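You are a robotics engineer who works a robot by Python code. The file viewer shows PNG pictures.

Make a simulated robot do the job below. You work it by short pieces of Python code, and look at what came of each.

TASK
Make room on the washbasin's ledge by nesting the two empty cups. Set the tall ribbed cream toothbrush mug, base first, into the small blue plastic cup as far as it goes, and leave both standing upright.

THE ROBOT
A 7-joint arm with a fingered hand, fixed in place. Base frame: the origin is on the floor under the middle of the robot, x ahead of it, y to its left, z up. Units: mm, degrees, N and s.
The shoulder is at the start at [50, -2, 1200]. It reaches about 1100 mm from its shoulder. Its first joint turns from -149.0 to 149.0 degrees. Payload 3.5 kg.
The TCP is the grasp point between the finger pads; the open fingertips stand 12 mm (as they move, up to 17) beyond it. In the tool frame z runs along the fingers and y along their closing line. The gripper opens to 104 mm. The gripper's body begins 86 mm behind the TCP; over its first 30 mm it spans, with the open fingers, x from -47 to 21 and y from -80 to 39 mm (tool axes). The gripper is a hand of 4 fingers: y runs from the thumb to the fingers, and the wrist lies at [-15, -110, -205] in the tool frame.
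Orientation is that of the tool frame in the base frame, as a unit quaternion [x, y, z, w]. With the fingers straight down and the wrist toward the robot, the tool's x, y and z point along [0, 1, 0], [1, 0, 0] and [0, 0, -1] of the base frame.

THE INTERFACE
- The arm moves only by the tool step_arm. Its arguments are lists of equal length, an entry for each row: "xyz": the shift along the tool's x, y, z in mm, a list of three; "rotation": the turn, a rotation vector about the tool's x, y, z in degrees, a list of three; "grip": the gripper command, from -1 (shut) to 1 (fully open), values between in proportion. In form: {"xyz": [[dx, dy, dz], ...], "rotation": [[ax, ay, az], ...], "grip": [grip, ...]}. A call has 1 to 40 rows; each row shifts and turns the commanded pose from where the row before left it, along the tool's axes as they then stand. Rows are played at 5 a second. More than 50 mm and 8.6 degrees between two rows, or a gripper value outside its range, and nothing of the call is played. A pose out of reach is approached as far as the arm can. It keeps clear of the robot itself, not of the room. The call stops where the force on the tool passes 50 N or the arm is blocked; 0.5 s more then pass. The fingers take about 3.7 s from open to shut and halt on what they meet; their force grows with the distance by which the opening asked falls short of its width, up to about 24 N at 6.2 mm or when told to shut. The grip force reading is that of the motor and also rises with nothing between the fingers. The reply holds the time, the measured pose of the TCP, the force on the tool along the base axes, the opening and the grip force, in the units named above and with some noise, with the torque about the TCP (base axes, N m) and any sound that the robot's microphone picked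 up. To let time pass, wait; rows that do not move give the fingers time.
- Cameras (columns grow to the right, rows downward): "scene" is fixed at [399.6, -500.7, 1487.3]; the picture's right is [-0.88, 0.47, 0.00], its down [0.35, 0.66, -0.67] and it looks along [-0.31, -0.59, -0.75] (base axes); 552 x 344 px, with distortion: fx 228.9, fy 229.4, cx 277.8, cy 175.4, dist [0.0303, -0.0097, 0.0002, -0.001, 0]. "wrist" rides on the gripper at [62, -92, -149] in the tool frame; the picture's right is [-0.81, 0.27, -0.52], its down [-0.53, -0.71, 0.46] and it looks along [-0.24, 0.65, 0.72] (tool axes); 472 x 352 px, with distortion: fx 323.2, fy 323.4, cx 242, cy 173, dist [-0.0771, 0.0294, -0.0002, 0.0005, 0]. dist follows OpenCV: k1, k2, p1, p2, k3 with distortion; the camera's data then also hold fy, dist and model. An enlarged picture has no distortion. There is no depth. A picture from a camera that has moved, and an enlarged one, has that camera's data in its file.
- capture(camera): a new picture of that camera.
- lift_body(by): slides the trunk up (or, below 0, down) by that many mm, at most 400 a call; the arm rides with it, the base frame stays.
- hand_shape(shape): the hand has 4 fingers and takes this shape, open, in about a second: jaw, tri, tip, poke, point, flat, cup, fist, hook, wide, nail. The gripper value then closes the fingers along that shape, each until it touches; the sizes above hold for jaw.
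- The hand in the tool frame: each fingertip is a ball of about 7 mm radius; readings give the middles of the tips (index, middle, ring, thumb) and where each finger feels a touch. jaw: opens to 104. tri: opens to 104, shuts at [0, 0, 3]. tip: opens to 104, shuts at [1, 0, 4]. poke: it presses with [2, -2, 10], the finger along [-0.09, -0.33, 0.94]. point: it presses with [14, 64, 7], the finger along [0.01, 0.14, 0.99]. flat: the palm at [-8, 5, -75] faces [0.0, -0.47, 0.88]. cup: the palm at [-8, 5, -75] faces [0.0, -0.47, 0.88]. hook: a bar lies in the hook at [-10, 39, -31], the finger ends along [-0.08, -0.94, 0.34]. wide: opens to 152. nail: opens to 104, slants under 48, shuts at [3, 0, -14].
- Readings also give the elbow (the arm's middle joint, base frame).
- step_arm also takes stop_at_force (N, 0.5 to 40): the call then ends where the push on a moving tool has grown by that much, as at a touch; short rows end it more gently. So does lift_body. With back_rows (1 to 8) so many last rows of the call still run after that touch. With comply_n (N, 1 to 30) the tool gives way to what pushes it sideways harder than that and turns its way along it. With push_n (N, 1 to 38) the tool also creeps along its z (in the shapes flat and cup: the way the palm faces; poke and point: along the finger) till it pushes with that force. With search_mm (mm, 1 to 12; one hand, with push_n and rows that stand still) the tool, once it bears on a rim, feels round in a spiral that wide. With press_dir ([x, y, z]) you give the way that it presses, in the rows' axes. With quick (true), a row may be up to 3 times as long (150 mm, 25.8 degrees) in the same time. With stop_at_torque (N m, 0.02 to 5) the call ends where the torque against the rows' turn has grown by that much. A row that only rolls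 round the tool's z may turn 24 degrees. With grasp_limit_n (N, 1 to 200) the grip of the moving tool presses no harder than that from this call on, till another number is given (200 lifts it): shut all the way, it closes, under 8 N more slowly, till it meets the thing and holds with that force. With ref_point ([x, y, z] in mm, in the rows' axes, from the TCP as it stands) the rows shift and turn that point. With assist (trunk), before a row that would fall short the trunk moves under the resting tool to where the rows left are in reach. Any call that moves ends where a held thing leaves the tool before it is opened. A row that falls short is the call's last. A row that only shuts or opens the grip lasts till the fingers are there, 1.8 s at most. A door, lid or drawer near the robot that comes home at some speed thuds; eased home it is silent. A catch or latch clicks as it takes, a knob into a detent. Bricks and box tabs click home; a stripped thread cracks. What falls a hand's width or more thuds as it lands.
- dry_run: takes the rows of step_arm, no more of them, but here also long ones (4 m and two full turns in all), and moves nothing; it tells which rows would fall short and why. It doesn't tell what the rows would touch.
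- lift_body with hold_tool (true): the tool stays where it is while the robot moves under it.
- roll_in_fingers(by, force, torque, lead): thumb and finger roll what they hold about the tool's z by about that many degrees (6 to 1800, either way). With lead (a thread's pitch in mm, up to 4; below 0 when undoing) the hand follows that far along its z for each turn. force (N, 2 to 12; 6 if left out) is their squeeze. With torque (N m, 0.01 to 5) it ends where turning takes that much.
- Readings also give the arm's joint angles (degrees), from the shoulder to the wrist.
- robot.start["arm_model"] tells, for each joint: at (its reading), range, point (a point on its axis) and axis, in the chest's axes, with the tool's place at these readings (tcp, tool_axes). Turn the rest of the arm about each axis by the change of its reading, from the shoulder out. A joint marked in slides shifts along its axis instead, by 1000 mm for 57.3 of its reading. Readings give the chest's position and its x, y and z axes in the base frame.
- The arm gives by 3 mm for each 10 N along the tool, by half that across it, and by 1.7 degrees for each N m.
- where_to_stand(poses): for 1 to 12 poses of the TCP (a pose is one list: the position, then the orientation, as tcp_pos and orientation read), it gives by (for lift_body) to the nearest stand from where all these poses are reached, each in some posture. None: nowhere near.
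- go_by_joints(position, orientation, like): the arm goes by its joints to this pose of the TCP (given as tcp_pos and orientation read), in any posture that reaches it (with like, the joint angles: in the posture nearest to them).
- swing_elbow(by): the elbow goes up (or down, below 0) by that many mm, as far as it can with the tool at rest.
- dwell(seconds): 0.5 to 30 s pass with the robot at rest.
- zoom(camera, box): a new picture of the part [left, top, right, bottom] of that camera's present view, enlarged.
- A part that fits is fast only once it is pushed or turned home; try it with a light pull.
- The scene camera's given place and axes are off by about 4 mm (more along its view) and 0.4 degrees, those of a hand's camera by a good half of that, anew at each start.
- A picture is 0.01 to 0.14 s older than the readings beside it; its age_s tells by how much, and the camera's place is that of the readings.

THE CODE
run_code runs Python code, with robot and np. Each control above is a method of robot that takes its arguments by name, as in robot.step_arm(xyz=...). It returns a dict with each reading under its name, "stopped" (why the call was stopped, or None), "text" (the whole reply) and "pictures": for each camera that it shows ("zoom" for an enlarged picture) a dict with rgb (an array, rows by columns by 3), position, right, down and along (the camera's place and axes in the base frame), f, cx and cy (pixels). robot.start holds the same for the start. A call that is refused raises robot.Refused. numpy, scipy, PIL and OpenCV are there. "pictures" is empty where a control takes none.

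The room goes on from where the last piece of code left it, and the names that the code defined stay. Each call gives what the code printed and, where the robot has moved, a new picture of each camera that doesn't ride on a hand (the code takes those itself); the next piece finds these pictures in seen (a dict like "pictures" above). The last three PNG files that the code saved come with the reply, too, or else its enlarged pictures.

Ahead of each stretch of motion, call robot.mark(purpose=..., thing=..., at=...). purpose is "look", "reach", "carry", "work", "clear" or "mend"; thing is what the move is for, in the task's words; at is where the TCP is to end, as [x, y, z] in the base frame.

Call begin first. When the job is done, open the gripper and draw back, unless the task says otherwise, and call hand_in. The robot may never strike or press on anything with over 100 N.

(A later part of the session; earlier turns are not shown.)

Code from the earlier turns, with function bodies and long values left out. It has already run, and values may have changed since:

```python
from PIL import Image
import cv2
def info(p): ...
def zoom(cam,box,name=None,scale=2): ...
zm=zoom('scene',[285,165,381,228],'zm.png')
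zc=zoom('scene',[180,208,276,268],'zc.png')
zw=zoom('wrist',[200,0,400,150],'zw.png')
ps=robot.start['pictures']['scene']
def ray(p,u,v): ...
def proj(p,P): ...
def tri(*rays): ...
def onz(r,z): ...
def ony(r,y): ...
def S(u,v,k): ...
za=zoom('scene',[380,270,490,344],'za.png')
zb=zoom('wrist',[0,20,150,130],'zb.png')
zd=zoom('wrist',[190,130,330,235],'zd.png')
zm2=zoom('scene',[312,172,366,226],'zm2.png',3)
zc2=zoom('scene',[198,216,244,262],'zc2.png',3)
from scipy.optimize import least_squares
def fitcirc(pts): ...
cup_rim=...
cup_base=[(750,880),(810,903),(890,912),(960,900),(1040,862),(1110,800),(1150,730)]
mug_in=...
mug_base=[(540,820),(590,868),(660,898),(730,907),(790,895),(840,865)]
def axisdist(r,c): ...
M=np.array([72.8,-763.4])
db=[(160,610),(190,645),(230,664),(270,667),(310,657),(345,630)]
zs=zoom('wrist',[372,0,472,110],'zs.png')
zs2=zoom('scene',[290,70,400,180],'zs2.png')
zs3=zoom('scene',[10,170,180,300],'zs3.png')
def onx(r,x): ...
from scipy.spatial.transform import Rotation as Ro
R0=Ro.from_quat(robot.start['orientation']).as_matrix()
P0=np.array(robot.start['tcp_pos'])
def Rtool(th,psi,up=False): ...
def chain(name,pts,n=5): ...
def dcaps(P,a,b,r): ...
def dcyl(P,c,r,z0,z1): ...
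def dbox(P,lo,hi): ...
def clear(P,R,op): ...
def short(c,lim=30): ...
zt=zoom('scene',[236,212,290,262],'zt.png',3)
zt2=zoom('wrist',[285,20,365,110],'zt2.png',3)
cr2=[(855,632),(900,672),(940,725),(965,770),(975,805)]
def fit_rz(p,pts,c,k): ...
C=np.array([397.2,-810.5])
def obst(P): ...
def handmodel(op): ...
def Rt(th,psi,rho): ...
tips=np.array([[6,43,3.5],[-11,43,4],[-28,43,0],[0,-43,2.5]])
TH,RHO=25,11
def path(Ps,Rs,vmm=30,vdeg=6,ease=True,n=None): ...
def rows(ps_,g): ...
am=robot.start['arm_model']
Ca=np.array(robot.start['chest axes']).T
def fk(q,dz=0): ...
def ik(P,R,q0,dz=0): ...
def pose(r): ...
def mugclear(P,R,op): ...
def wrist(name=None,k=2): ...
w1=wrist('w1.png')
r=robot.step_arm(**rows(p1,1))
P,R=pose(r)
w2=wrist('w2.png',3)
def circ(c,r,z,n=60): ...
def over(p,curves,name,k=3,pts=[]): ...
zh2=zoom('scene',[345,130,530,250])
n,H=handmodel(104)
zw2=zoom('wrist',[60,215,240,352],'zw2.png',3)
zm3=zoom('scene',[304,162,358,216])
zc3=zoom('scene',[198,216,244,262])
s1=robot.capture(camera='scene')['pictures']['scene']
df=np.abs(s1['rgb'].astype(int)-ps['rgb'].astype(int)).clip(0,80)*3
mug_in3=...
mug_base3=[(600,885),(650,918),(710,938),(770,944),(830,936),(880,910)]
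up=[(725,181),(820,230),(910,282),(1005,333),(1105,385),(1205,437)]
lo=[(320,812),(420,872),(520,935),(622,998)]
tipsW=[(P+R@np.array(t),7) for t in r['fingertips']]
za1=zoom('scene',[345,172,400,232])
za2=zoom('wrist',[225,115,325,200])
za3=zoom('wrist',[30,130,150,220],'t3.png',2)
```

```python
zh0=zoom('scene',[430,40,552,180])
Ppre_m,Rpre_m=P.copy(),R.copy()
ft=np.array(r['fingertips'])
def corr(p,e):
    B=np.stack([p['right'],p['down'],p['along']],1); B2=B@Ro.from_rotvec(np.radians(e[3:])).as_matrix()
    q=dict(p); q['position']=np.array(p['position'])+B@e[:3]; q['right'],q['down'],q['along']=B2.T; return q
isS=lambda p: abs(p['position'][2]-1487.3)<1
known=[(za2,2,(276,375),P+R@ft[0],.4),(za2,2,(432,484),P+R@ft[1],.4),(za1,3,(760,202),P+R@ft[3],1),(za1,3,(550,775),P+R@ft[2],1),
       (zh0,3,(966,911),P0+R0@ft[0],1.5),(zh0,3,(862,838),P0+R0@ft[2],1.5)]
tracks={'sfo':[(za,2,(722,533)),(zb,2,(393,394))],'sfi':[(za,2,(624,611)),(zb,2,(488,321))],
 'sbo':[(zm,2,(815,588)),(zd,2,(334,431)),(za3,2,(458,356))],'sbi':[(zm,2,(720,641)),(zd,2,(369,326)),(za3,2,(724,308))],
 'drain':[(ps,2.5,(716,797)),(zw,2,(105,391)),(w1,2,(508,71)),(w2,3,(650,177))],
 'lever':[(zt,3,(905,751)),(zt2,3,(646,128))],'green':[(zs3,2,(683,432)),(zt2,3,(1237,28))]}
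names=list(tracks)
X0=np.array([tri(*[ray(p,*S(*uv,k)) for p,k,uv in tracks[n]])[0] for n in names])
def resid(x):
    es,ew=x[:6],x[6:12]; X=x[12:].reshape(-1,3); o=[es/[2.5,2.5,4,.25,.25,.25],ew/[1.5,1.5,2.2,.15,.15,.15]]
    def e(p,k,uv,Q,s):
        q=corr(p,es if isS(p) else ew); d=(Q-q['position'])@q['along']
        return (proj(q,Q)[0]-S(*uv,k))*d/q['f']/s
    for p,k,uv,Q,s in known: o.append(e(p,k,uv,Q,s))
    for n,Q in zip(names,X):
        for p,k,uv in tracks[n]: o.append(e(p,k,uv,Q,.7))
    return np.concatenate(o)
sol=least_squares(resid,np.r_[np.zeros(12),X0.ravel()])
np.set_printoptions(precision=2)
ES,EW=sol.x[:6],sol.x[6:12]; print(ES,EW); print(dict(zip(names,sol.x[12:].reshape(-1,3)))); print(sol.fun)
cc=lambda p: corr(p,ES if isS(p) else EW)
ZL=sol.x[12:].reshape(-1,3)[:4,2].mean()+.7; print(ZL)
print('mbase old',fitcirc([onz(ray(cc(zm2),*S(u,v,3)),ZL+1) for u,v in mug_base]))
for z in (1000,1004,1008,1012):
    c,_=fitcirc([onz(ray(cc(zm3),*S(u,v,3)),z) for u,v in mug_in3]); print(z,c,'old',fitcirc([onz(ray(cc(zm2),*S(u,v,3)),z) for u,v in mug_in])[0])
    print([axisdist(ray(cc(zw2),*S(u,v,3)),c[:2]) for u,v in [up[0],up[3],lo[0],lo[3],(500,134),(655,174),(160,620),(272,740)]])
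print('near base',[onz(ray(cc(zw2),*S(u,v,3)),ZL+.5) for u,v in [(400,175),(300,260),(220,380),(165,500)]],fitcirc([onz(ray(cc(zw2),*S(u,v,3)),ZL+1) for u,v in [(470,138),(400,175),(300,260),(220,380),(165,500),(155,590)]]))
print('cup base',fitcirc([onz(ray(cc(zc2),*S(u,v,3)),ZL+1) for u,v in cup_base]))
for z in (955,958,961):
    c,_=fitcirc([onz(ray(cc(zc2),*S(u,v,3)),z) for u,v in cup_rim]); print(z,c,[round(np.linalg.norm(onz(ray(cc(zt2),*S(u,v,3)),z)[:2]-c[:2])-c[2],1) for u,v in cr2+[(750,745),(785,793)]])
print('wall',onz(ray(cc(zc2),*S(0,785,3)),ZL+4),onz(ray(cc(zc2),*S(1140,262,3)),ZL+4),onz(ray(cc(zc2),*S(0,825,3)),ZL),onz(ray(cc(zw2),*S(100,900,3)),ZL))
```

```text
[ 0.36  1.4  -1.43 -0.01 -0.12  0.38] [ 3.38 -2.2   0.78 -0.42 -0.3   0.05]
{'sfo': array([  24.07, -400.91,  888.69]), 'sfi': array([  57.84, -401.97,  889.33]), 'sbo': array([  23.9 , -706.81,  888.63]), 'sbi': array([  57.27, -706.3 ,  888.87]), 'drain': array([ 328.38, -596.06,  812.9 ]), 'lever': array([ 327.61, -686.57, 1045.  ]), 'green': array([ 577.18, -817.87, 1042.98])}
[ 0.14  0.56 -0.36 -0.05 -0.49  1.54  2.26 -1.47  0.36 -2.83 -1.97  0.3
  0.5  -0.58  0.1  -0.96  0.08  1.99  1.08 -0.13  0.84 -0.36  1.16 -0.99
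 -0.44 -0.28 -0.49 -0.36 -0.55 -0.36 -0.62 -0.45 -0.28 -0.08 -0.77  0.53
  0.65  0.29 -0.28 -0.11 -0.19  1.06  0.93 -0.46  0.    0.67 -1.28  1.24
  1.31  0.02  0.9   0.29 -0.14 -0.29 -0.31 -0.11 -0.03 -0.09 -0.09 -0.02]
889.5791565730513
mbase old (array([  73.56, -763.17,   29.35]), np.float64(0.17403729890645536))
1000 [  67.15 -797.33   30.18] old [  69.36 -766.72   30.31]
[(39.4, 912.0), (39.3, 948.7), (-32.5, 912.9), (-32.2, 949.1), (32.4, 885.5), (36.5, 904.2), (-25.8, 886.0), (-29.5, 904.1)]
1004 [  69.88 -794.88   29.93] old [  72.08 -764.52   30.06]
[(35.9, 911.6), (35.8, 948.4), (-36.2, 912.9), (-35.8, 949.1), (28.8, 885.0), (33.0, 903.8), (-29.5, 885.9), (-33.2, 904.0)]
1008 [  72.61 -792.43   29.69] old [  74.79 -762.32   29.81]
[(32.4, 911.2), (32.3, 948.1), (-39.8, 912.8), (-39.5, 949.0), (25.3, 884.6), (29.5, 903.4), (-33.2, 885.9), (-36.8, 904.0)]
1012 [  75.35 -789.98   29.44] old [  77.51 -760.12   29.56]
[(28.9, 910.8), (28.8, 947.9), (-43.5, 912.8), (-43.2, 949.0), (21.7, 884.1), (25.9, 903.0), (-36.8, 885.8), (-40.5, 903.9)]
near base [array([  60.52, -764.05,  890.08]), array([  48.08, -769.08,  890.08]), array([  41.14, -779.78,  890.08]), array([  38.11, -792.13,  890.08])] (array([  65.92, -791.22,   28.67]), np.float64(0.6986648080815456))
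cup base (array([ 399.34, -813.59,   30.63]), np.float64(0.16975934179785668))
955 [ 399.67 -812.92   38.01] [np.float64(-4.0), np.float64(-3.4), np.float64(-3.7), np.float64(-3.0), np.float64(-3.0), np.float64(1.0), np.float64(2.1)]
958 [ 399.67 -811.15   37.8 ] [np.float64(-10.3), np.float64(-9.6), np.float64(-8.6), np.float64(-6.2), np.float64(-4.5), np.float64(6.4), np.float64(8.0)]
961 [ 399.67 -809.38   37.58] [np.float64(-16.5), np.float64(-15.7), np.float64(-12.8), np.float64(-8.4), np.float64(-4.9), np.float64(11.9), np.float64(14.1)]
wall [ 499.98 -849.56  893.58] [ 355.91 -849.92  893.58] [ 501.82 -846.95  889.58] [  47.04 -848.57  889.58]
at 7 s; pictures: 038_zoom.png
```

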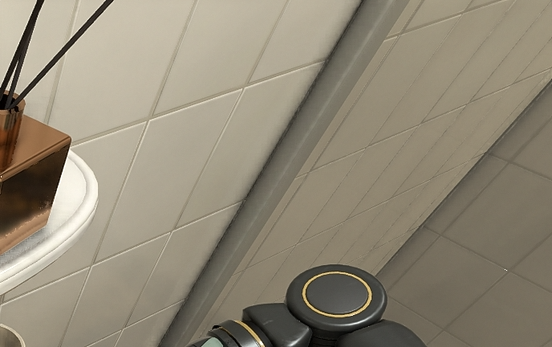

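```python
np.set_printoptions(precision=1)
M=np.array([70,-794.8]); ZM=1004.5; ZL=888.5; C=np.array([399.6,-813.8]); ZC=953.5
tt=lambda Q: Rpre_m.T@(Q-Ppre_m)
for nm,a,b in [('mcp',(1115,337),(810,838)),('ip',(893,252),(660,975))]:
    Q,e=tri(ray(cc(za1),*S(*a,3)),ray(cc(w2),*S(*b,3))); print(nm,tt(Q),e)
Q,e=tri(ray(cc(za1),*S(1290,420,3)),ray(cc(w2),*S(940,670,3))); print('meta',tt(Q),e)
D=fitcirc([onz(ray(cc(zm),*S(u,v,2)),ZL+2) for u,v in db])[0][:2]; print('D',D)
print([axisdist(ray(cc(zm3),*S(u,v,3)),D) for u,v in [(187,690),(170,850),(158,1000),(614,740),(590,860),(560,1000),(305,620),(533,580),(333,400),(567,410)]])
print([axisdist(ray(cc(w1),*S(u,v,2)),D) for u,v in [(718,172),(745,150),(765,135),(790,131),(800,134),(818,119),(868,79)]])
# J6 housing
qm=np.array(r['joint angles'])
def j6axis(q):
    T=np.eye(3)
    for i in range(5):
        if not am['slides'][i]:
            a=np.array(am['axis'][i]); T=T@Ro.from_rotvec(a/np.linalg.norm(a)*np.radians(q[i]-am['at'][i])).as_matrix()
    return Ca@T@np.array(am['axis'][5]), Ca@T@np.array(am['axis'][4])
a6,a5=j6axis(qm); Wc=Ppre_m+Rpre_m@[-15,-110,-205]
Q,e=tri(ray(cc(zh2),*S(1123,251,3)),(Wc,a6)); print(a6,(Q-Wc)@a6,e,'cap r',175/3*((Q-zh2['position'])@zh2['along'])/zh2['f']*np.cos(np.radians(38)))
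print('tap')
for z in (995,1005,1015): print(z,fitcirc([onz(ray(cc(zt),*S(u,v,3)),z) for u,v in [(445,420),(470,520),(540,595),(660,637),(730,630),(880,500),(900,420)]]))
print([onx(ray(cc(zt2),*S(u,v,3)),327.7) for u,v in [(680,100),(805,250),(885,365),(920,440),(918,510),(890,580),(840,640),(795,688),(585,530),(660,410),(612,160)]])
print('shelf',ony(ray(cc(zs2),*S(0,315,2)),-852),ony(ray(cc(ps),*S(270,415,2.5)),-852),[onz(ray(cc(zc),*S(u,v,2)),1208) for u,v in [(0,220),(570,0)]],[onz(ray(cc(zs),*S(u,v,2)),1208) for u,v in [(520,125),(620,300),(700,415)]],[onz(ray(cc(zs2),*S(u,v,2)),1208) for u,v in [(722,385),(690,430),(620,485),(250,688)]])
```

```text
mcp [  2.  -41.4 -52.7] [0.5405107339930646, 0.5405107339928609]
ip [  0.8 -53.9 -19. ] [0.061407832516115826, 0.061407832515823796]
meta [  5.3 -29.9 -77.8] [1.8207701295594416, 1.8207701295596384]
D [ 155.9 -782.1]
[(29.9, 982.5), (30.0, 942.8), (29.6, 901.9), (-29.5, 987.9), (-29.9, 958.8), (-30.1, 922.0), (14.8, 1000.7), (-14.6, 1017.6), (14.8, 1047.7), (-14.8, 1053.2)]
[(28.9, 940.5), (28.7, 965.9), (27.8, 983.0), (18.9, 997.2), (13.0, 1000.8), (13.3, 1015.4), (13.4, 1052.1)]
[-0.4  0.1 -0.9] -39.40483558083186 [0.6293141057319693, 0.6293064909808831] cap r 34.166429769233275
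tap
995 (array([ 324.9, -754.6,   25.5]), np.float64(0.6581768479181562))
1005 (array([ 326.4, -749.4,   25. ]), np.float64(0.6448109572790521))
1015 (array([ 328. , -744.2,   24.4]), np.float64(0.6314450665250391))
[array([ 327.7, -688. , 1051.8]), array([ 327.7, -719.9, 1046.7]), array([ 327.7, -743.4, 1041.1]), array([ 327.7, -757.1, 1035.5]), array([ 327.7, -765.9, 1026.5]), array([ 327.7, -771.7, 1014.3]), array([ 327.7, -773.6, 1000.6]), array([ 327.7, -774.5,  988.7]), array([ 327.7, -726.4,  986.9]), array([ 327.7, -721.1, 1011.5]), array([ 327.7, -686.2, 1037.8])]
shelf [ 256.4 -852.  1225.2] [ 516.3 -852.  1225.9] [array([ 444.4, -700.5, 1208. ]), array([ 374.3, -697.6, 1208. ])] [array([ 116.9, -719.5, 1208. ]), array([  75.9, -738.7, 1208. ]), array([  57.8, -754.9, 1208. ])] [array([  66.3, -733.3, 1208. ]), array([  90.3, -721.5, 1208. ]), array([ 125.4, -712.4, 1208. ]), array([ 259.8, -697.4, 1208. ])]
at 7 s; pictures: none, as the robot has not moved
```

```python
def handmodel(op):
    h=op/2+7; d=h-59
    o=[]
    o+=chain('index',[(13,30,-68,11),(10,52+d*.4,-36,10),(8,58+d*.8,-13,9),(6,h,3,7.5)])
    o+=chain('middle',[(-12,33,-68,11),(-12,62+d*.4,-38,10.5),(-11,65+d*.8,-13,9),(-11,h,4,7.5)])
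    o+=chain('ring',[(-36,30,-70,11),(-33,54+d*.4,-41,10.5),(-30,60+d*.8,-16,9),(-28,h,0,7.5)])
    o+=chain('thumb',[(5,-24,-92,19),(4,-32-d*.2,-72,17),(2,-41.5-d*.4,-53,13),(1,-54-d*.8,-19,11.5),(0,-h,2,8)])
    for x in (-28,-12,3): o+=chain('palm',[(x,22,-78,16),(x,-20,-103,18),(x,-52,-125,20)])
    o+=chain('wrist',[(-15,-62,-141,36),(-15,-71,-153,40),(-15,-85,-172,43),(-15,-110,-205,50)])
    o+=chain('cam',[(20,-85,-160,14),(64,-98,-156,22)])
    return [n for n,_ in o],np.array([p for _,p in o])
def obst(P):
    return {'wall':P[:,1]+851,'shelf':dbox(P,[45,-850,1205],[605,-695,1400]),'ledge':dbox(P,[20,-850,0],[630,-290,ZL]),
     'tap':np.minimum.reduce([dcaps(P,[326,-762,889],[327.6,-747,1013],25),dcaps(P,[327.7,-748,1029],[327.7,-692,1042],11),dcaps(P,[327,-740,961],[327,-638,978],18)]),
     'disp':np.minimum.reduce([dcyl(P,D,30,888,987),dcyl(P,D,23,888,996),dcyl(P,D,15,990,1057),dcaps(P,[156,-782,1045],[180,-742,1040],5)]),
     'green':dcyl(P,[577,-817],22,888,1048),'glass':P[:,0]+435}
for psi in (-40,-44,-48,-52,-56):
    R=Rt(TH,psi,RHO); f=np.r_[R[:2,2]/np.linalg.norm(R[:2,2]),0]; P=np.array([*M,ZM-24.5])-3*f
    print(psi,[short(clear(P,R,op),40) for op in (72,84,90)],[ik(P-60*f,R,qm,dz)[5:] for dz in (-137,-200,-240)])
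out=[]
for th in (22,25,28):
    for psi in (0,5,10,15,20):
      for rho in (8,11):
        R=Rt(th,psi,rho); f=R[:2,2]/np.linalg.norm(R[:2,2]); hz=(tips@R.T)[:,2]; dep=hz[2]+7; xy=C-f*3
        a=clear(np.array([*xy,ZC+116+8-dep]),R,71); b=clear(np.array([*xy,1036-dep]),R,86)
        out.append((min(v[0] for v in list(a.values())+list(b.values())),th,psi,rho,round(dep),short(a),short(b)))
out.sort(key=lambda t:-t[0]); [print(o) for o in out[:14]]
```

```text
-40 [{'wall': (19, 'thumb'), 'disp': (13, 'ring')}, {'wall': (15, 'thumb'), 'disp': (11, 'ring')}, {'wall': (13, 'thumb'), 'disp': (10, 'ring')}] [array([ -98.8, -173.6]), array([-101., -169.]), array([-102.3, -166.1])]
-44 [{'wall': (17, 'thumb'), 'disp': (16, 'ring')}, {'wall': (13, 'thumb'), 'disp': (14, 'ring')}, {'wall': (11, 'thumb'), 'disp': (13, 'ring')}] [array([-102.5, -175.5]), array([-104.6, -171. ]), array([-105.9, -168.1])]
-48 [{'wall': (15, 'thumb'), 'disp': (18, 'ring')}, {'wall': (11, 'thumb'), 'disp': (17, 'ring')}, {'wall': (8, 'thumb'), 'disp': (16, 'ring')}] [array([-106.1, -177.4]), array([-108.2, -172.9]), array([-109.4, -170.1])]
-52 [{'wall': (14, 'thumb'), 'disp': (21, 'ring')}, {'wall': (9, 'thumb'), 'disp': (20, 'ring')}, {'wall': (6, 'thumb'), 'disp': (20, 'ring')}] [array([-109.6, -179.4]), array([-111.6, -174.9]), array([-112.9, -172. ])]
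-56 [{'wall': (12, 'thumb'), 'disp': (24, 'ring')}, {'wall': (7, 'thumb'), 'disp': (24, 'ring')}, {'wall': (4, 'thumb'), 'disp': (24, 'ring')}] [array([-113. , -181.3]), array([-115. , -176.8]), array([-116.2, -174. ])]
(12, 22, 15, 11, 25, {'wall': (13, 'ring')}, {'wall': (12, 'ring'), 'tap': (13, 'thumb')})
(12, 25, 10, 11, 24, {'wall': (16, 'ring'), 'shelf': (21, 'wrist')}, {'wall': (16, 'ring'), 'tap': (12, 'thumb')})
(12, 28, 10, 11, 24, {'wall': (16, 'ring'), 'shelf': (12, 'wrist')}, {'wall': (15, 'ring'), 'tap': (14, 'thumb')})
(11, 22, 10, 11, 25, {'wall': (17, 'ring')}, {'wall': (17, 'ring'), 'tap': (11, 'thumb')})
(11, 25, 5, 11, 24, {'wall': (20, 'ring'), 'shelf': (17, 'wrist')}, {'wall': (20, 'ring'), 'tap': (11, 'thumb')})
(11, 25, 15, 11, 24, {'wall': (13, 'ring'), 'shelf': (24, 'wrist')}, {'wall': (11, 'ring'), 'tap': (14, 'thumb')})
(11, 28, 10, 8, 26, {'wall': (15, 'ring'), 'shelf': (18, 'wrist')}, {'wall': (14, 'ring'), 'tap': (11, 'thumb')})
(10, 25, 10, 8, 27, {'wall': (16, 'ring'), 'shelf': (27, 'wrist')}, {'wall': (15, 'ring'), 'tap': (10, 'thumb')})
(10, 25, 15, 8, 27, {'wall': (12, 'ring')}, {'wall': (10, 'ring'), 'tap': (12, 'thumb')})
(10, 28, 5, 8, 26, {'wall': (18, 'ring'), 'shelf': (14, 'wrist')}, {'wall': (18, 'ring'), 'tap': (10, 'thumb')})
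(10, 28, 15, 11, 24, {'wall': (12, 'ring'), 'shelf': (14, 'wrist')}, {'wall': (10, 'ring'), 'tap': (15, 'thumb')})
(9, 28, 15, 8, 26, {'wall': (11, 'ring'), 'shelf': (21, 'wrist')}, {'wall': (9, 'ring'), 'tap': (13, 'thumb')})
(8, 22, 20, 11, 25, {'wall': (10, 'ring')}, {'wall': (8, 'ring'), 'tap': (14, 'thumb')})
(7, 22, 15, 8, 27, {'wall': (13, 'ring')}, {'wall': (11, 'ring'), 'tap': (7, 'cam')})
at 7 s; pictures: none, as the robot has not moved
```

```python
PSI=-43
Rg=Rt(TH,PSI,RHO); fg=np.r_[Rg[:2,2]/np.linalg.norm(Rg[:2,2]),0]
Pg=np.array([*M,ZM-25])-3*fg
robot.mark(purpose='reach',thing='tall ribbed cream toothbrush mug',at=Pg.round(1).tolist())
r=robot.lift_body(by=-85,hold_tool=True); print(r['text'])
P,R=pose(r)
def mugclear(P,R,op):
    n,H=handmodel(op); W=P+H[:,:3]@R.T; d=dcyl(W,M,36,ZL,ZM)-H[:,3]; return round(d.min()),n[d.argmin()]
p2=path([P,Pg-52*fg+[2,2,2],Pg-25*fg,Pg],[R,Rg,Rg,Rg],vmm=14)
ops=np.interp(np.arange(len(p2)),[0,2,7,99],[104,104,88,88])
for (a,b),op in zip(p2,ops): print(a,op,short(clear(a,b,op),30),mugclear(a,b,op))
print(robot.dry_run(**rows(p2,ops[1:]/52-1))['text'])
zm4=zoom('scene',[304,162,358,216]); over(cc(zm4),[circ(M,29.9,ZM)],'zm4.png',2)
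```

```text
time_s: 8.8
tcp_pos: [34.6, -701.0, 985.7]
orientation: [0.33, 0.777, -0.3, 0.445]
contact_force: [-0.3, 0.0, -0.2]
torque: [-0.04, 0.01, 0.01]
opening: 103.6
gripper_force: 0.1
shape: jaw
fingertips: [[6.1, 58.0, 2.6], [-11.0, 59.3, 4.3], [-27.9, 59.0, -0.6], [0.0, -59.1, 1.8]]
joint angles: [107.7, 101.5, 8.5, 6.2, 64.4, -96.7, -163.0]
elbow: [-117.2, -523.8, 1083.8]
trunk travel left (down, up): [-460.0, 250.0]
chest position: [-1.6, -2.3, 974.1]
chest axes: [[1.0, 0.0, 0.0016], [0.0, 1.0, 0.0001], [-0.0016, -0.0001, 1.0]]
[  34.6 -701.   985.7] 104.0 {} (54, 'thumb')
[  34.6 -706.   985.3] 104.0 {} (50, 'thumb')
[  34.5 -716.2  984.5] 104.0 {} (43, 'thumb')
[  34.5 -729.2  983.5] 100.8 {} (34, 'thumb')
[  34.5 -741.4  982.5] 97.6 {} (29, 'thumb')
[  34.5 -752.8  981.5] 94.4 {} (26, 'thumb')
[  40.  -763.3  980.3] 91.2 {} (20, 'thumb')
[  49.8 -773.1  979.5] 88.0 {} (11, 'thumb')
[  58.2 -782.6  979.5] 88.0 {'wall': (22, 'thumb'), 'disp': (25, 'ring')} (7, 'thumb')
[  64.8 -789.5  979.5] 88.0 {'wall': (15, 'thumb'), 'disp': (16, 'ring')} (4, 'thumb')
[  68.  -792.6  979.5] 88.0 {'wall': (12, 'thumb'), 'disp': (12, 'ring')} (2, 'thumb')
every row is in reach
fingertips at the last pose, as now bent (base frame): [[105.0, -753.0, 964.0], [113.0, -755.0, 978.0], [118.0, -756.0, 995.0], [29.0, -838.0, 990.0]]
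at 9 s; pictures: scene, zm4.png
```

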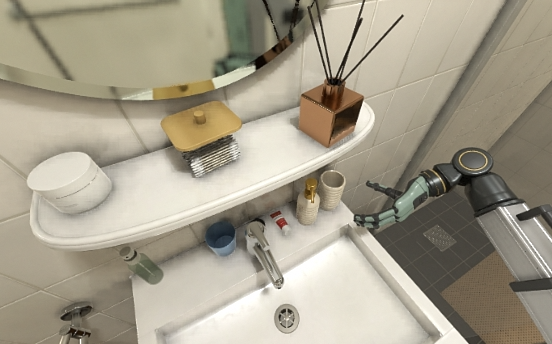

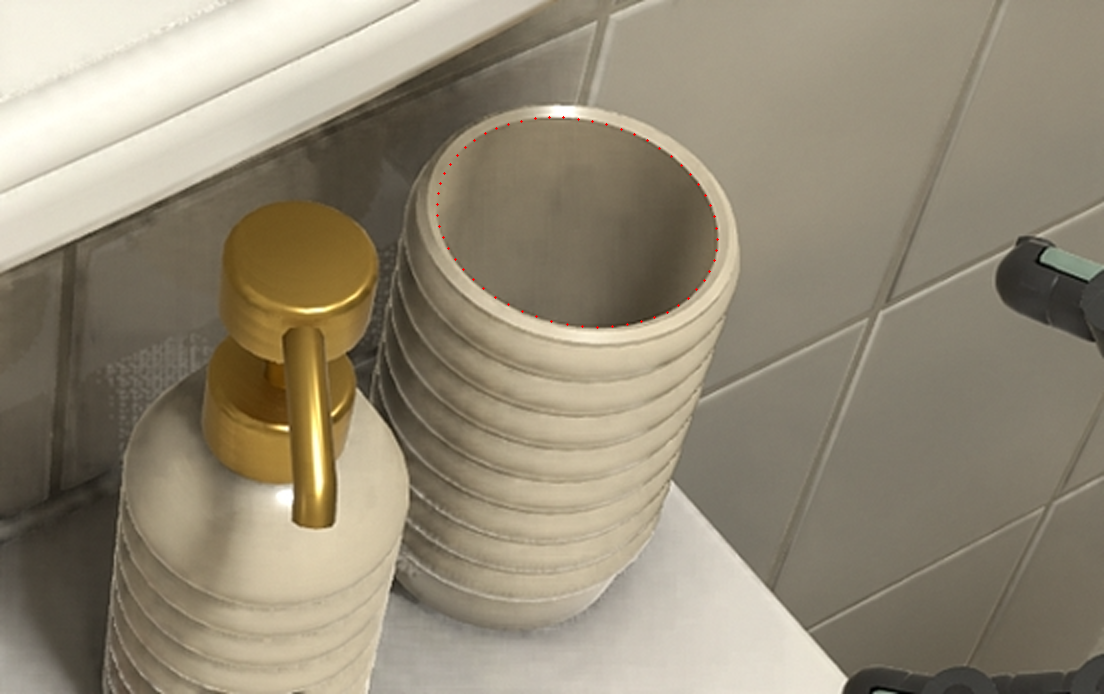

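```python
Pg=np.array([*M,ZM-25])-5*fg
p2=path([P,Pg-52*fg+[2,2,2],Pg-25*fg,Pg],[R,Rg,Rg,Rg],vmm=14)
ops=np.interp(np.arange(len(p2)),[0,2,6,99],[104,104,90,90])
r=robot.step_arm(**rows(p2,ops[1:]/52-1)); print(r['text'])
P,R=pose(r); print(P-Pg,np.degrees(Ro.from_matrix(Rg.T@R).as_rotvec()))
ft=np.array(r['fingertips']); tipsW=[(P+R@t,7) for t in ft]
print([(round(np.linalg.norm(q[:2]-M),1),round(q[2]-ZM,1)) for q,_ in tipsW])
zm5=zoom('scene',[308,158,372,222]); over(cc(zm5),[circ(M,29.9,ZM)],'zm5.png',3,tipsW)
w3=wrist(); over(cc(w3),[circ(M,29.1,ZL+.5),circ(M,33.1,ZL+18.5)],'w3.png',3,tipsW)
```

```text
time_s: 11.2
tcp_pos: [65.8, -792.0, 980.5]
orientation: [0.261, 0.802, -0.26, 0.47]
contact_force: [0.7, -0.7, -0.8]
torque: [0.02, -0.01, -0.01]
opening: 88.9
gripper_force: 0.0
shape: jaw
fingertips: [[6.5, 52.3, 4.3], [-11.5, 51.5, 4.0], [-26.9, 52.5, -0.7], [-0.1, -53.1, 2.8]]
joint angles: [103.5, 99.3, 11.7, 9.4, 65.0, -101.0, -167.5]
elbow: [-106.2, -640.1, 1082.6]
joints allow a turn about the tool's z of: [150.0, 0.0]
trunk travel left (down, up): [-460.0, 250.0]
chest position: [-1.6, -2.5, 974.1]
chest axes: [[1.0, 0.0, 0.0015], [0.0, 1.0, 0.0003], [-0.0015, -0.0003, 1.0]]
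[-0.8 -0.9  1. ] [-0.   0.   0.1]
[(np.float64(49.6), np.float64(-40.6)), (np.float64(51.6), np.float64(-24.3)), (np.float64(55.5), np.float64(-8.8)), (np.float64(53.3), np.float64(-16.0))]
at 11 s; pictures: scene, zm5.png, w3.png
```

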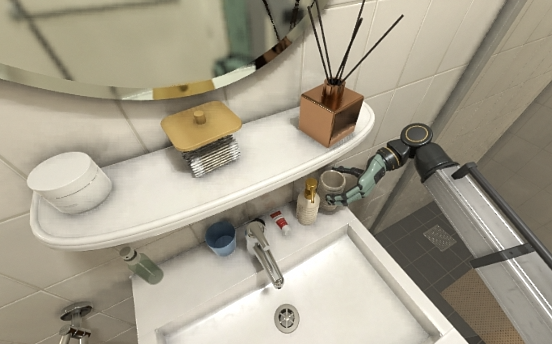

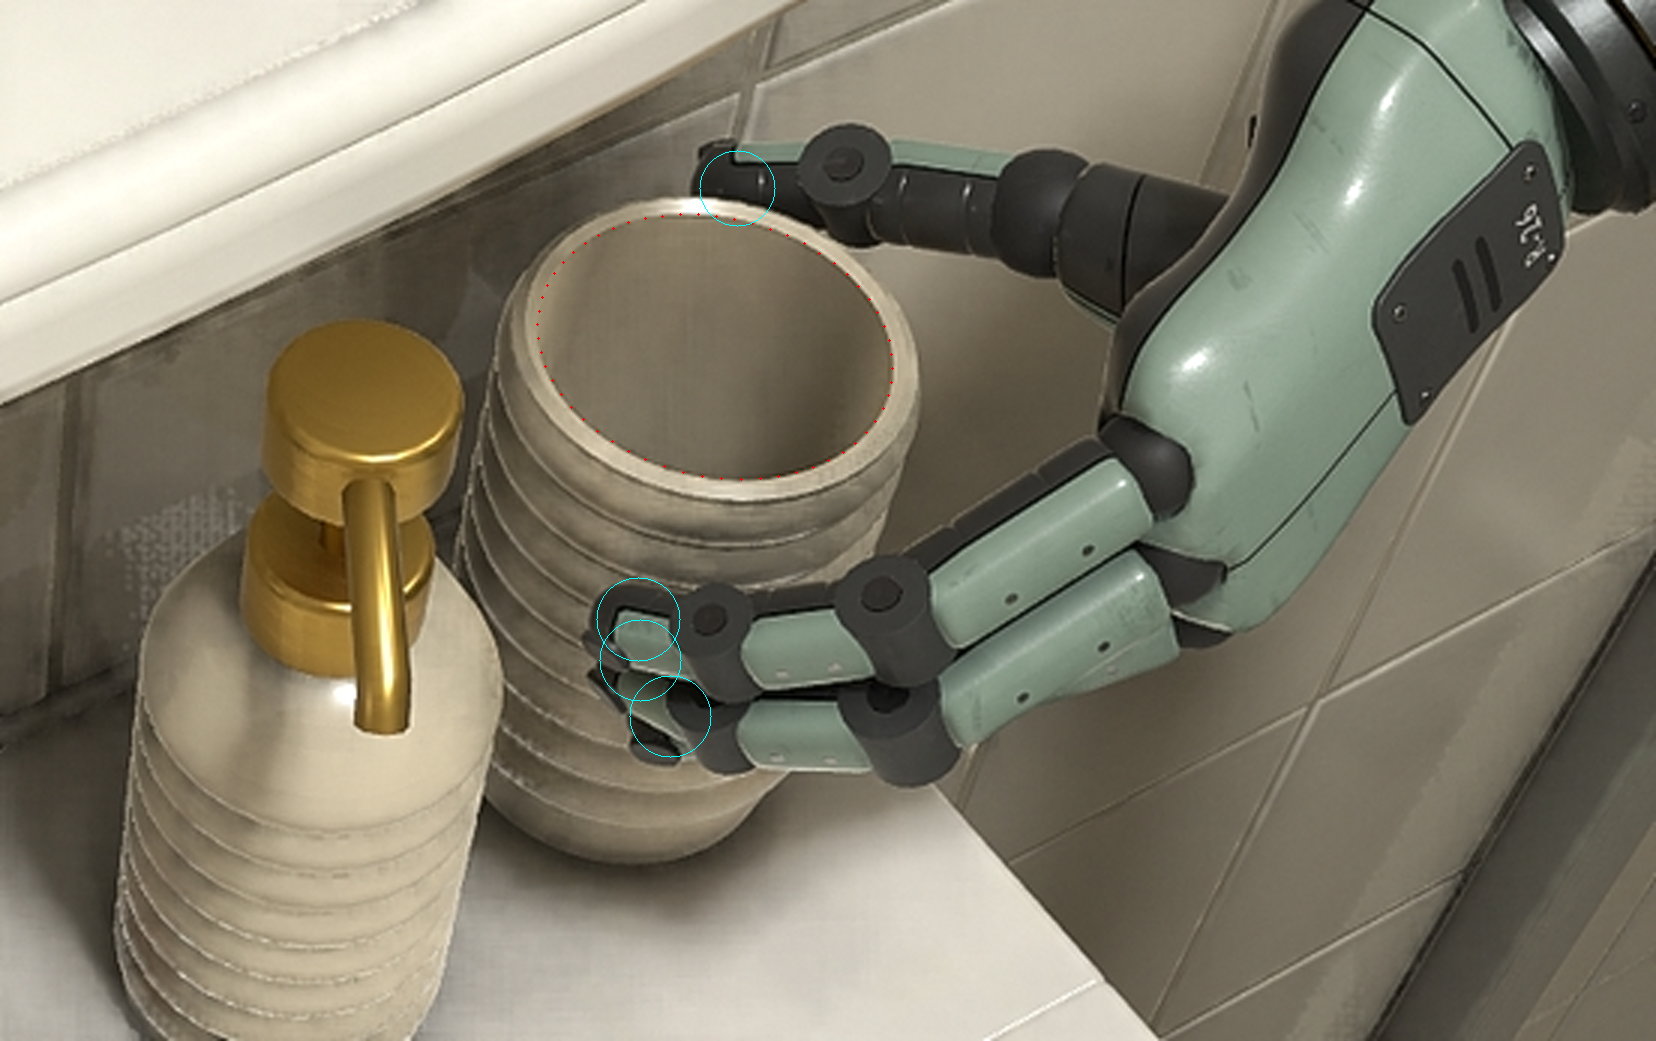

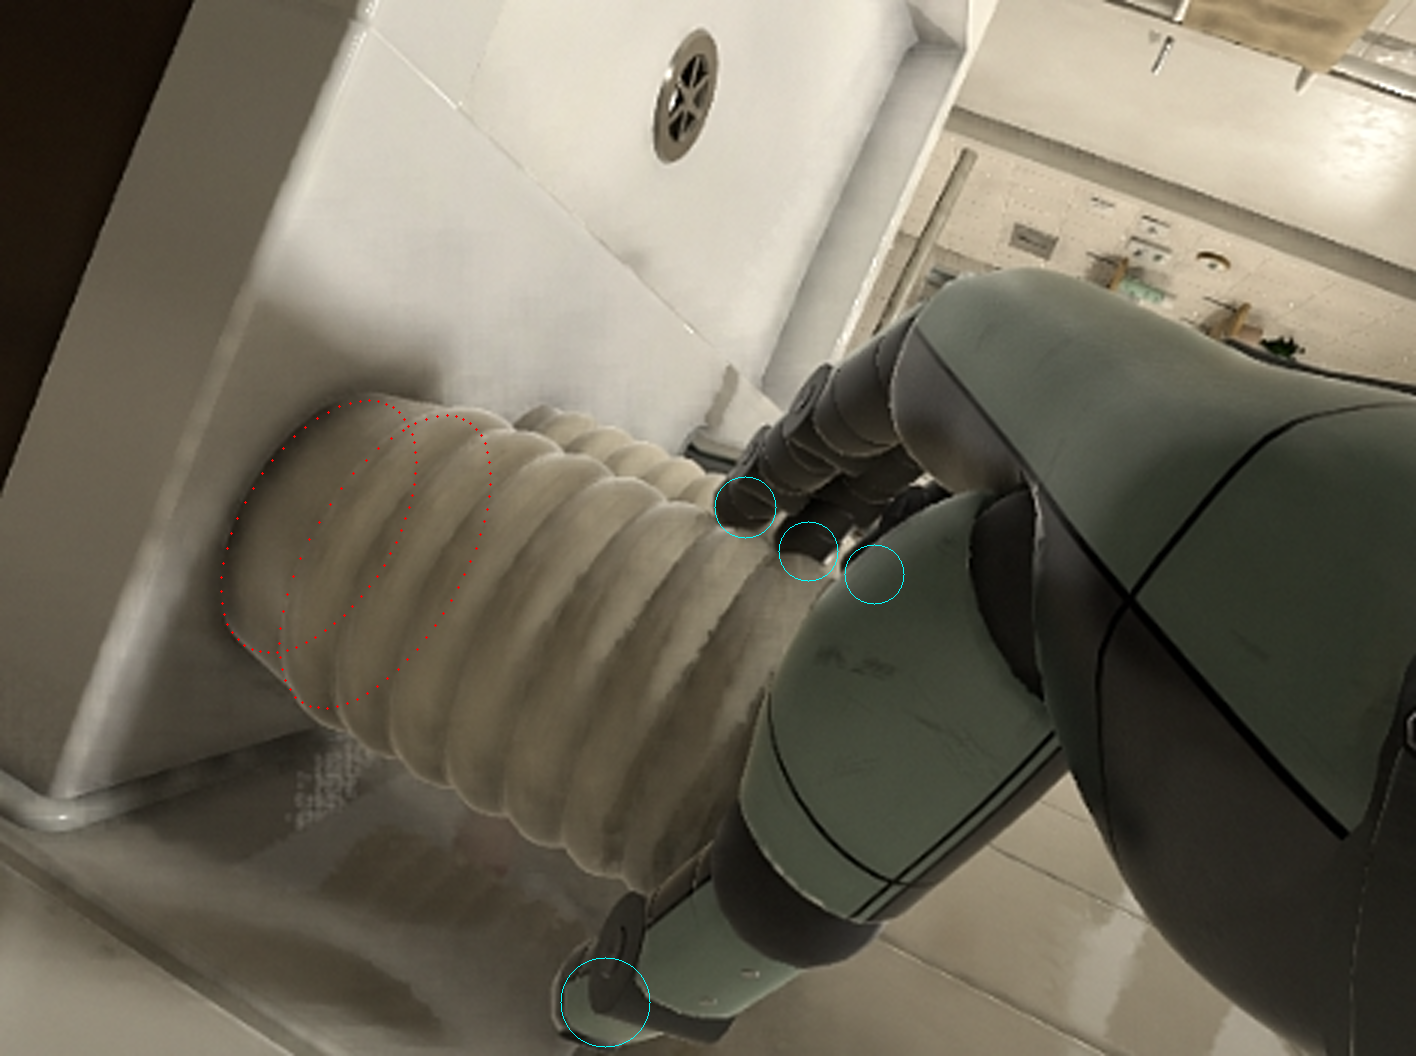

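```python
w3z=zoom('wrist',[60,120,280,310])
r=robot.step_arm(xyz=[[0,1,0],[0,0,0],[0,0,0],[0,0,0]],rotation=[[0,0,0]]*4,grip=[-1]*4,grasp_limit_n=16); print(r['text'])
P,R=pose(r)
ft=np.array(r['fingertips']); tipsW=[(P+R@t,7) for t in ft]
print([(round(np.linalg.norm(q[:2]-M),1),round(q[2]-ZM,1)) for q,_ in tipsW])
zm6=zoom('scene',[308,158,372,222]); over(cc(zm6),[circ(M,29.9,ZM),circ(M,29.1,ZL+.5)],'zm6.png',3,tipsW)
w4=wrist(); over(cc(w4),[circ(M,29.1,ZL+.5),circ(M,33.1,ZL+18.5)],'w4.png',3,tipsW)
```

```text
time_s: 13.4
tcp_pos: [66.0, -791.3, 980.6]
orientation: [0.262, 0.801, -0.26, 0.471]
contact_force: [1.0, -0.2, 0.5]
mean force: [0.14, -0.91, 0.61]
torque: [-0.06, -0.01, 0.0]
opening: 61.6
gripper_force: 16.0
shape: jaw
fingertips: [[5.7, 38.7, 4.2], [-10.9, 37.3, 3.5], [-27.9, 34.0, -0.7], [0.3, -39.1, 3.4]]
touch: [[6.6, 35.6, 5.3], [-10.4, 32.1, 4.0], [-25.9, 29.6, -0.9], [-0.1, -33.9, 2.2]]
joint angles: [103.5, 99.3, 11.6, 9.4, 65.1, -100.9, -167.5]
elbow: [-101.6, -643.9, 1081.9]
joints allow a turn about the tool's z of: [150.0, 0.0]
trunk travel left (down, up): [-460.0, 250.0]
chest position: [-1.5, -2.5, 974.1]
chest axes: [[1.0, 0.0, 0.0015], [0.0, 1.0, 0.0003], [-0.0015, -0.0003, 1.0]]
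[(np.float64(37.1), np.float64(-37.3)), (np.float64(38.1), np.float64(-22.0)), (np.float64(38.2), np.float64(-4.5)), (np.float64(39.0), np.float64(-19.0))]
at 13 s; pictures: scene, zm6.png, w4.png
```

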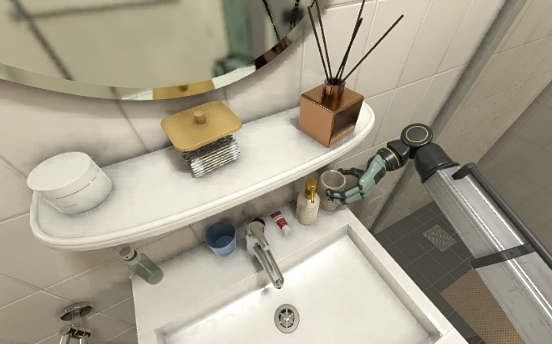

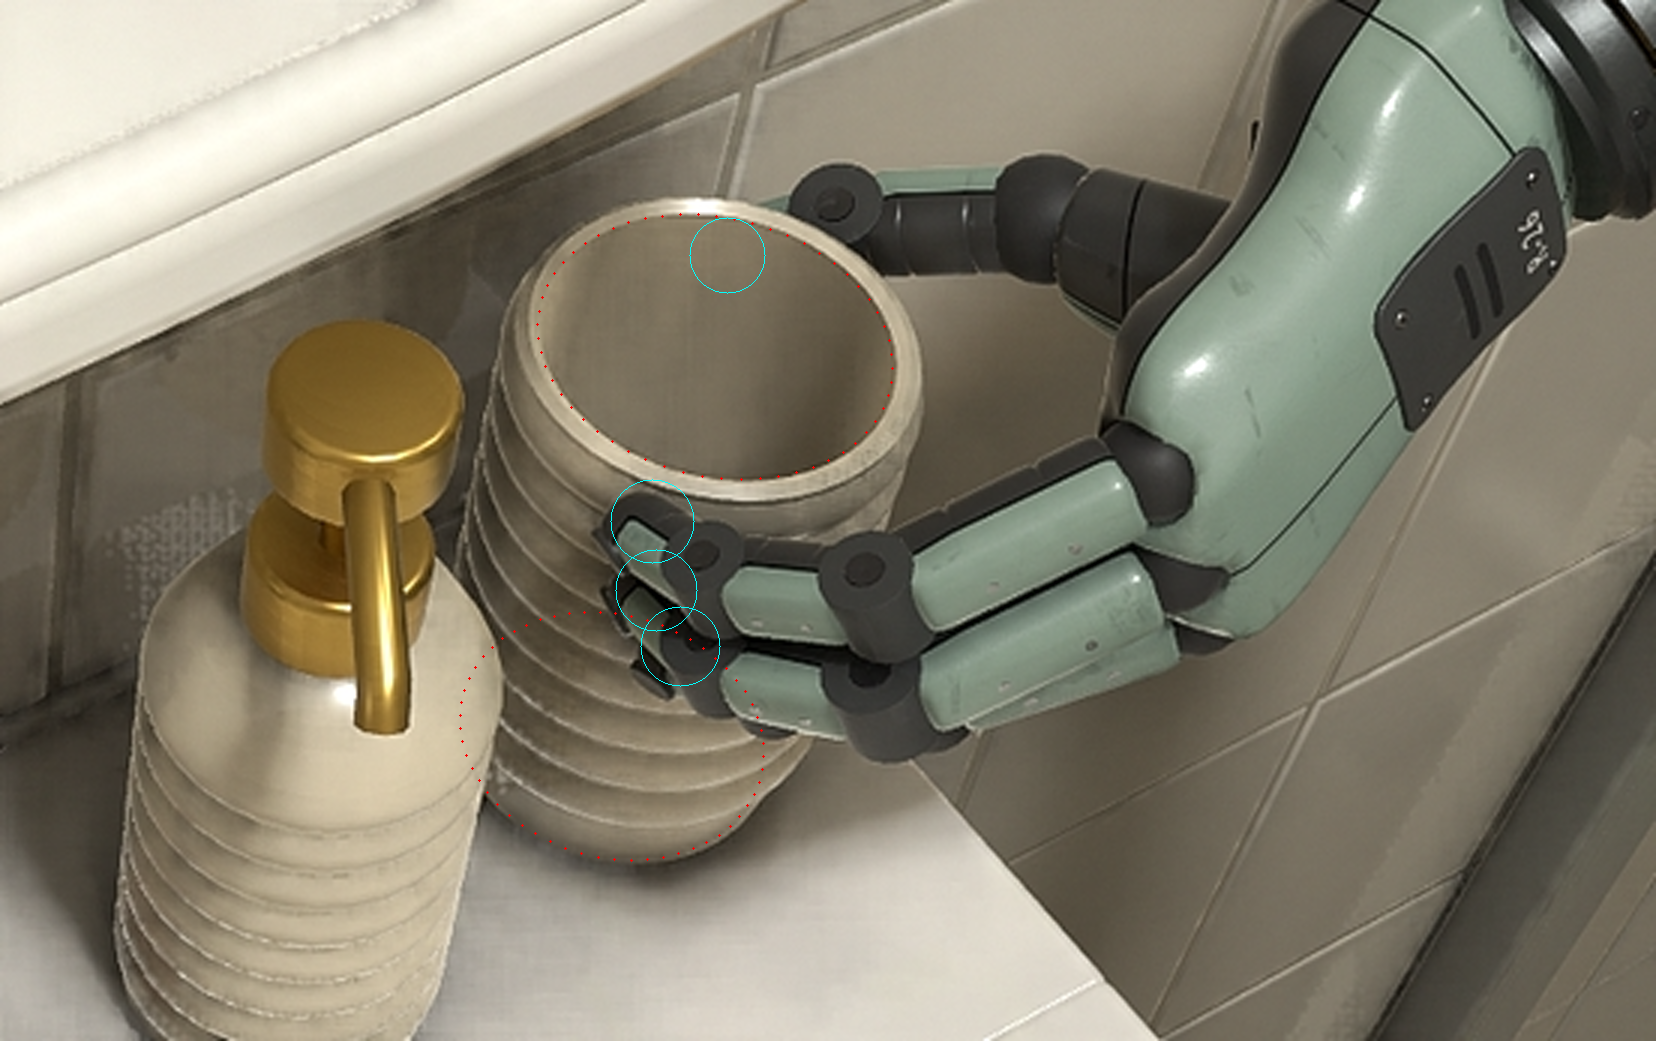

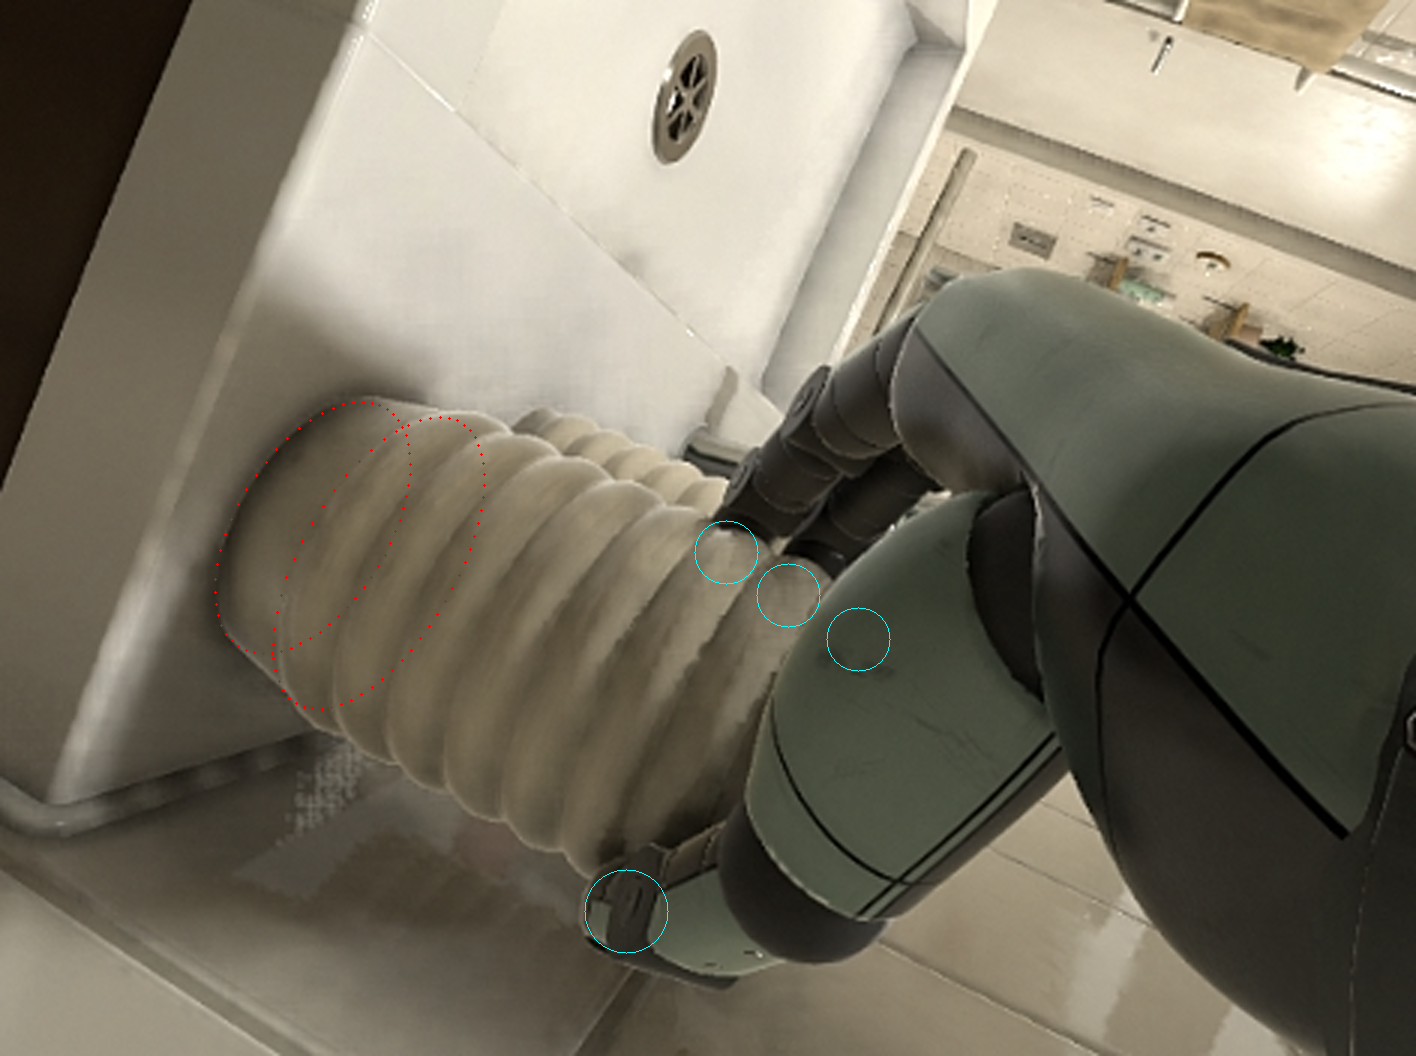

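```python
Pgr,Rgr=P.copy(),R.copy()
mtop=Rgr.T@(np.array([69.5,-794.4,ZM])-Pgr); mup=Rgr.T@np.array([0,0,1.]); print(mtop,mup)
def at(c,ztop,psi):
    R=Rt(TH,psi,RHO); return np.array([*c,ztop])-R@mtop,R
for zt_ in (1080,1036,1025,1015,1008):
    for psi in (5,10,15,20,25):
        print(zt_,psi,short(clear(*at(C,zt_,psi),63),25),short(clear(*at(C,zt_,psi),80),25))
def mugobs(P,R):
    pts=np.vstack([circ([0,0],36,-h,36) for h in np.linspace(0,116,13)])+(P+R@mtop)
    return {k:(round(float(d.min())),'mug') for k,d in obst(pts).items()}
wp=[(Pgr,Rgr),at([69,-792],ZM+16,-43),at([72,-735],ZM+48,-38),at([135,-660],ZM+95,-24),at([250,-626],ZM+128,-7),at([350,-622],ZM+130,6),at([415,-665],ZM+118,14),at([418,-745],ZM+92,15)]
p3=path([a for a,b in wp],[b for a,b in wp],vmm=26)
q=np.array(r['joint angles'])
for a,b in p3:
    q=ik(a,b,q,-227.5); print(a,short(clear(a,b,63),35),short(mugobs(a,b),35),q)
print(robot.dry_run(**rows(p3,-1))['text'])
```

```text
[-23.3  -4.   -5.8] [-0.9 -0.2 -0.4]
1080 5 {'wall': (22, 'ring'), 'shelf': (16, 'wrist')} {'wall': (22, 'ring'), 'shelf': (16, 'wrist')}
1080 10 {'wall': (19, 'ring'), 'shelf': (20, 'wrist')} {'wall': (18, 'ring'), 'shelf': (20, 'wrist')}
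1080 15 {'wall': (15, 'ring'), 'shelf': (22, 'wrist')} {'wall': (13, 'ring'), 'shelf': (22, 'wrist')}
1080 20 {'wall': (12, 'ring'), 'shelf': (24, 'wrist')} {'wall': (9, 'ring'), 'shelf': (24, 'wrist')}
1080 25 {'wall': (8, 'ring')} {'wall': (5, 'ring')}
1036 5 {'wall': (22, 'ring'), 'tap': (11, 'palm')} {'wall': (22, 'ring'), 'tap': (11, 'thumb')}
1036 10 {'wall': (19, 'ring'), 'tap': (16, 'thumb')} {'wall': (18, 'ring'), 'tap': (13, 'thumb')}
1036 15 {'wall': (15, 'ring'), 'tap': (18, 'thumb')} {'wall': (13, 'ring'), 'tap': (14, 'thumb')}
1036 20 {'wall': (12, 'ring'), 'tap': (20, 'thumb')} {'wall': (9, 'ring'), 'tap': (15, 'thumb')}
1036 25 {'wall': (8, 'ring'), 'tap': (22, 'thumb')} {'wall': (5, 'ring'), 'tap': (16, 'thumb')}
1025 5 {'wall': (22, 'ring'), 'tap': (2, 'wrist')} {'wall': (22, 'ring'), 'tap': (2, 'wrist')}
1025 10 {'wall': (19, 'ring'), 'tap': (9, 'wrist')} {'wall': (18, 'ring'), 'tap': (9, 'wrist')}
1025 15 {'wall': (15, 'ring'), 'tap': (11, 'cam')} {'wall': (13, 'ring'), 'tap': (11, 'thumb')}
1025 20 {'wall': (12, 'ring'), 'tap': (18, 'cam')} {'wall': (9, 'ring'), 'tap': (13, 'thumb')}
1025 25 {'wall': (8, 'ring'), 'tap': (20, 'thumb')} {'wall': (5, 'ring'), 'tap': (14, 'thumb')}
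1015 5 {'wall': (22, 'ring'), 'tap': (-7, 'wrist')} {'wall': (22, 'ring'), 'tap': (-7, 'wrist')}
1015 10 {'wall': (19, 'ring'), 'tap': (0, 'cam')} {'wall': (18, 'ring'), 'tap': (0, 'cam')}
1015 15 {'wall': (15, 'ring'), 'tap': (2, 'cam')} {'wall': (13, 'ring'), 'tap': (2, 'cam')}
1015 20 {'wall': (12, 'ring'), 'tap': (10, 'cam')} {'wall': (9, 'ring'), 'tap': (10, 'cam')}
1015 25 {'wall': (8, 'ring'), 'tap': (20, 'thumb')} {'wall': (5, 'ring'), 'tap': (13, 'thumb')}
1008 5 {'wall': (22, 'ring'), 'tap': (-12, 'wrist')} {'wall': (22, 'ring'), 'tap': (-12, 'wrist')}
1008 10 {'wall': (19, 'ring'), 'tap': (-7, 'cam')} {'wall': (18, 'ring'), 'tap': (-7, 'cam')}
1008 15 {'wall': (15, 'ring'), 'tap': (-5, 'cam')} {'wall': (13, 'ring'), 'tap': (-5, 'cam')}
1008 20 {'wall': (12, 'ring'), 'tap': (5, 'cam')} {'wall': (9, 'ring'), 'tap': (5, 'cam')}
1008 25 {'wall': (8, 'ring'), 'tap': (17, 'cam')} {'wall': (5, 'ring'), 'tap': (13, 'thumb')}
[  66.  -791.3  980.6] {'wall': (22, 'thumb'), 'disp': (20, 'ring')} {'wall': (21, 'mug'), 'ledge': (0, 'mug'), 'disp': (21, 'mug')} [ 103.6   99.5   10.6   10.6   65.1 -101.  -167.1]
[  65.6 -790.4  990.1] {'wall': (23, 'thumb'), 'disp': (22, 'middle')} {'wall': (22, 'mug'), 'ledge': (9, 'mug'), 'disp': (22, 'mug')} [ 103.6  100.3   10.6   10.6   65.2 -101.4 -166.6]
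[  65.5 -783.9 1003.9] {'wall': (30, 'thumb'), 'disp': (29, 'middle')} {'wall': (28, 'mug'), 'ledge': (23, 'mug'), 'disp': (21, 'mug')} [ 103.7  101.4   10.5   10.5   65.2 -101.8 -165.5]
[  66.5 -761.  1016.2] {} {'disp': (22, 'mug')} [ 104.   102.8    9.7    9.7   65.3 -101.  -163.6]
[  68.3 -735.1 1026.8] {} {'disp': (29, 'mug')} [ 104.3  104.2    8.8    8.8   65.2  -99.7 -161.4]
[  73.7 -715.  1038.3] {} {} [ 104.2  105.8    8.1    8.1   64.9  -98.  -158.8]
[  86.4 -695.2 1049.9] {} {} [ 103.4  107.5    7.3    7.3   64.2  -95.3 -155.6]
[ 103.7 -677.  1061. ] {} {} [ 101.9  109.4    6.5    6.5   62.8  -91.9 -151.8]
[ 122.7 -662.  1070.9] {} {} [  99.9  111.3    5.8    5.8   60.9  -88.3 -147.8]
[ 141.3 -651.4 1079.5] {} {} [  97.6  112.9    5.2    5.2   58.6  -84.6 -143.7]
[ 162.4 -642.  1088.2] {} {} [  94.8  114.6    4.8    4.8   55.5  -80.7 -139.2]
[ 185.8 -633.8 1096.4] {} {} [  91.3  116.1    4.4    4.4   51.6  -76.7 -134.1]
[ 210.6 -627.2 1103.2] {} {} [  87.4  117.5    4.1    4.1   46.8  -72.6 -128.7]
[ 235.5 -622.8 1107.6] {} {} [  83.3  118.4    3.9    3.9   41.3  -68.6 -122.9]
[ 260.  -620.6 1109. ] {} {'tap': (32, 'mug')} [  79.   118.7    3.8    3.8   35.4  -64.7 -117. ]
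[ 285.6 -619.1 1109.7] {} {'tap': (22, 'mug')} [  74.6  118.8    3.8    3.8   28.6  -61.2 -110.5]
[ 311.5 -618.  1110.3] {} {'tap': (24, 'mug')} [  70.2  118.6    3.9    3.9   21.4  -58.2 -103.4]
[ 336.4 -617.4 1110.6] {} {'tap': (24, 'mug')} [ 66.1 118.3   4.1   4.1  14.  -55.9 -96.3]
[ 360.2 -618.5 1110.3] {} {'tap': (22, 'mug')} [ 62.4 117.7   4.4   4.4   6.9 -54.3 -89.4]
[ 386.9 -629.4 1107.3] {} {'tap': (26, 'mug')} [ 59.1 116.3   5.    5.   -0.2 -52.5 -82.3]
[ 408.7 -646.8 1102.5] {} {} [ 57.1 114.7   5.6   5.6  -5.5 -51.1 -77. ]
[ 416.1 -664.9 1097.3] {} {} [ 57.1 113.5   6.1   6.1  -6.9 -50.  -75.5]
[ 417.5 -685.5 1090.8] {} {} [ 57.9 112.3   6.5   6.5  -6.6 -48.8 -75.8]
[ 418.4 -709.9 1082.8] {} {} [ 59.  110.9   7.    7.   -5.8 -47.3 -76.5]
[ 418.7 -730.3 1076. ] {} {'tap': (30, 'mug')} [ 59.9 109.8   7.4   7.4  -4.9 -46.2 -77.4]
[ 418.7 -740.3 1072.6] {} {'tap': (30, 'mug')} [ 60.3 109.3   7.6   7.6  -4.4 -45.6 -77.9]
every row is in reach
fingertips at the last pose, as now bent (base frame): [[456.0, -747.0, 1057.0], [455.0, -753.0, 1072.0], [454.0, -758.0, 1089.0], [381.0, -735.0, 1076.0]]
at 13 s; pictures: scene
```

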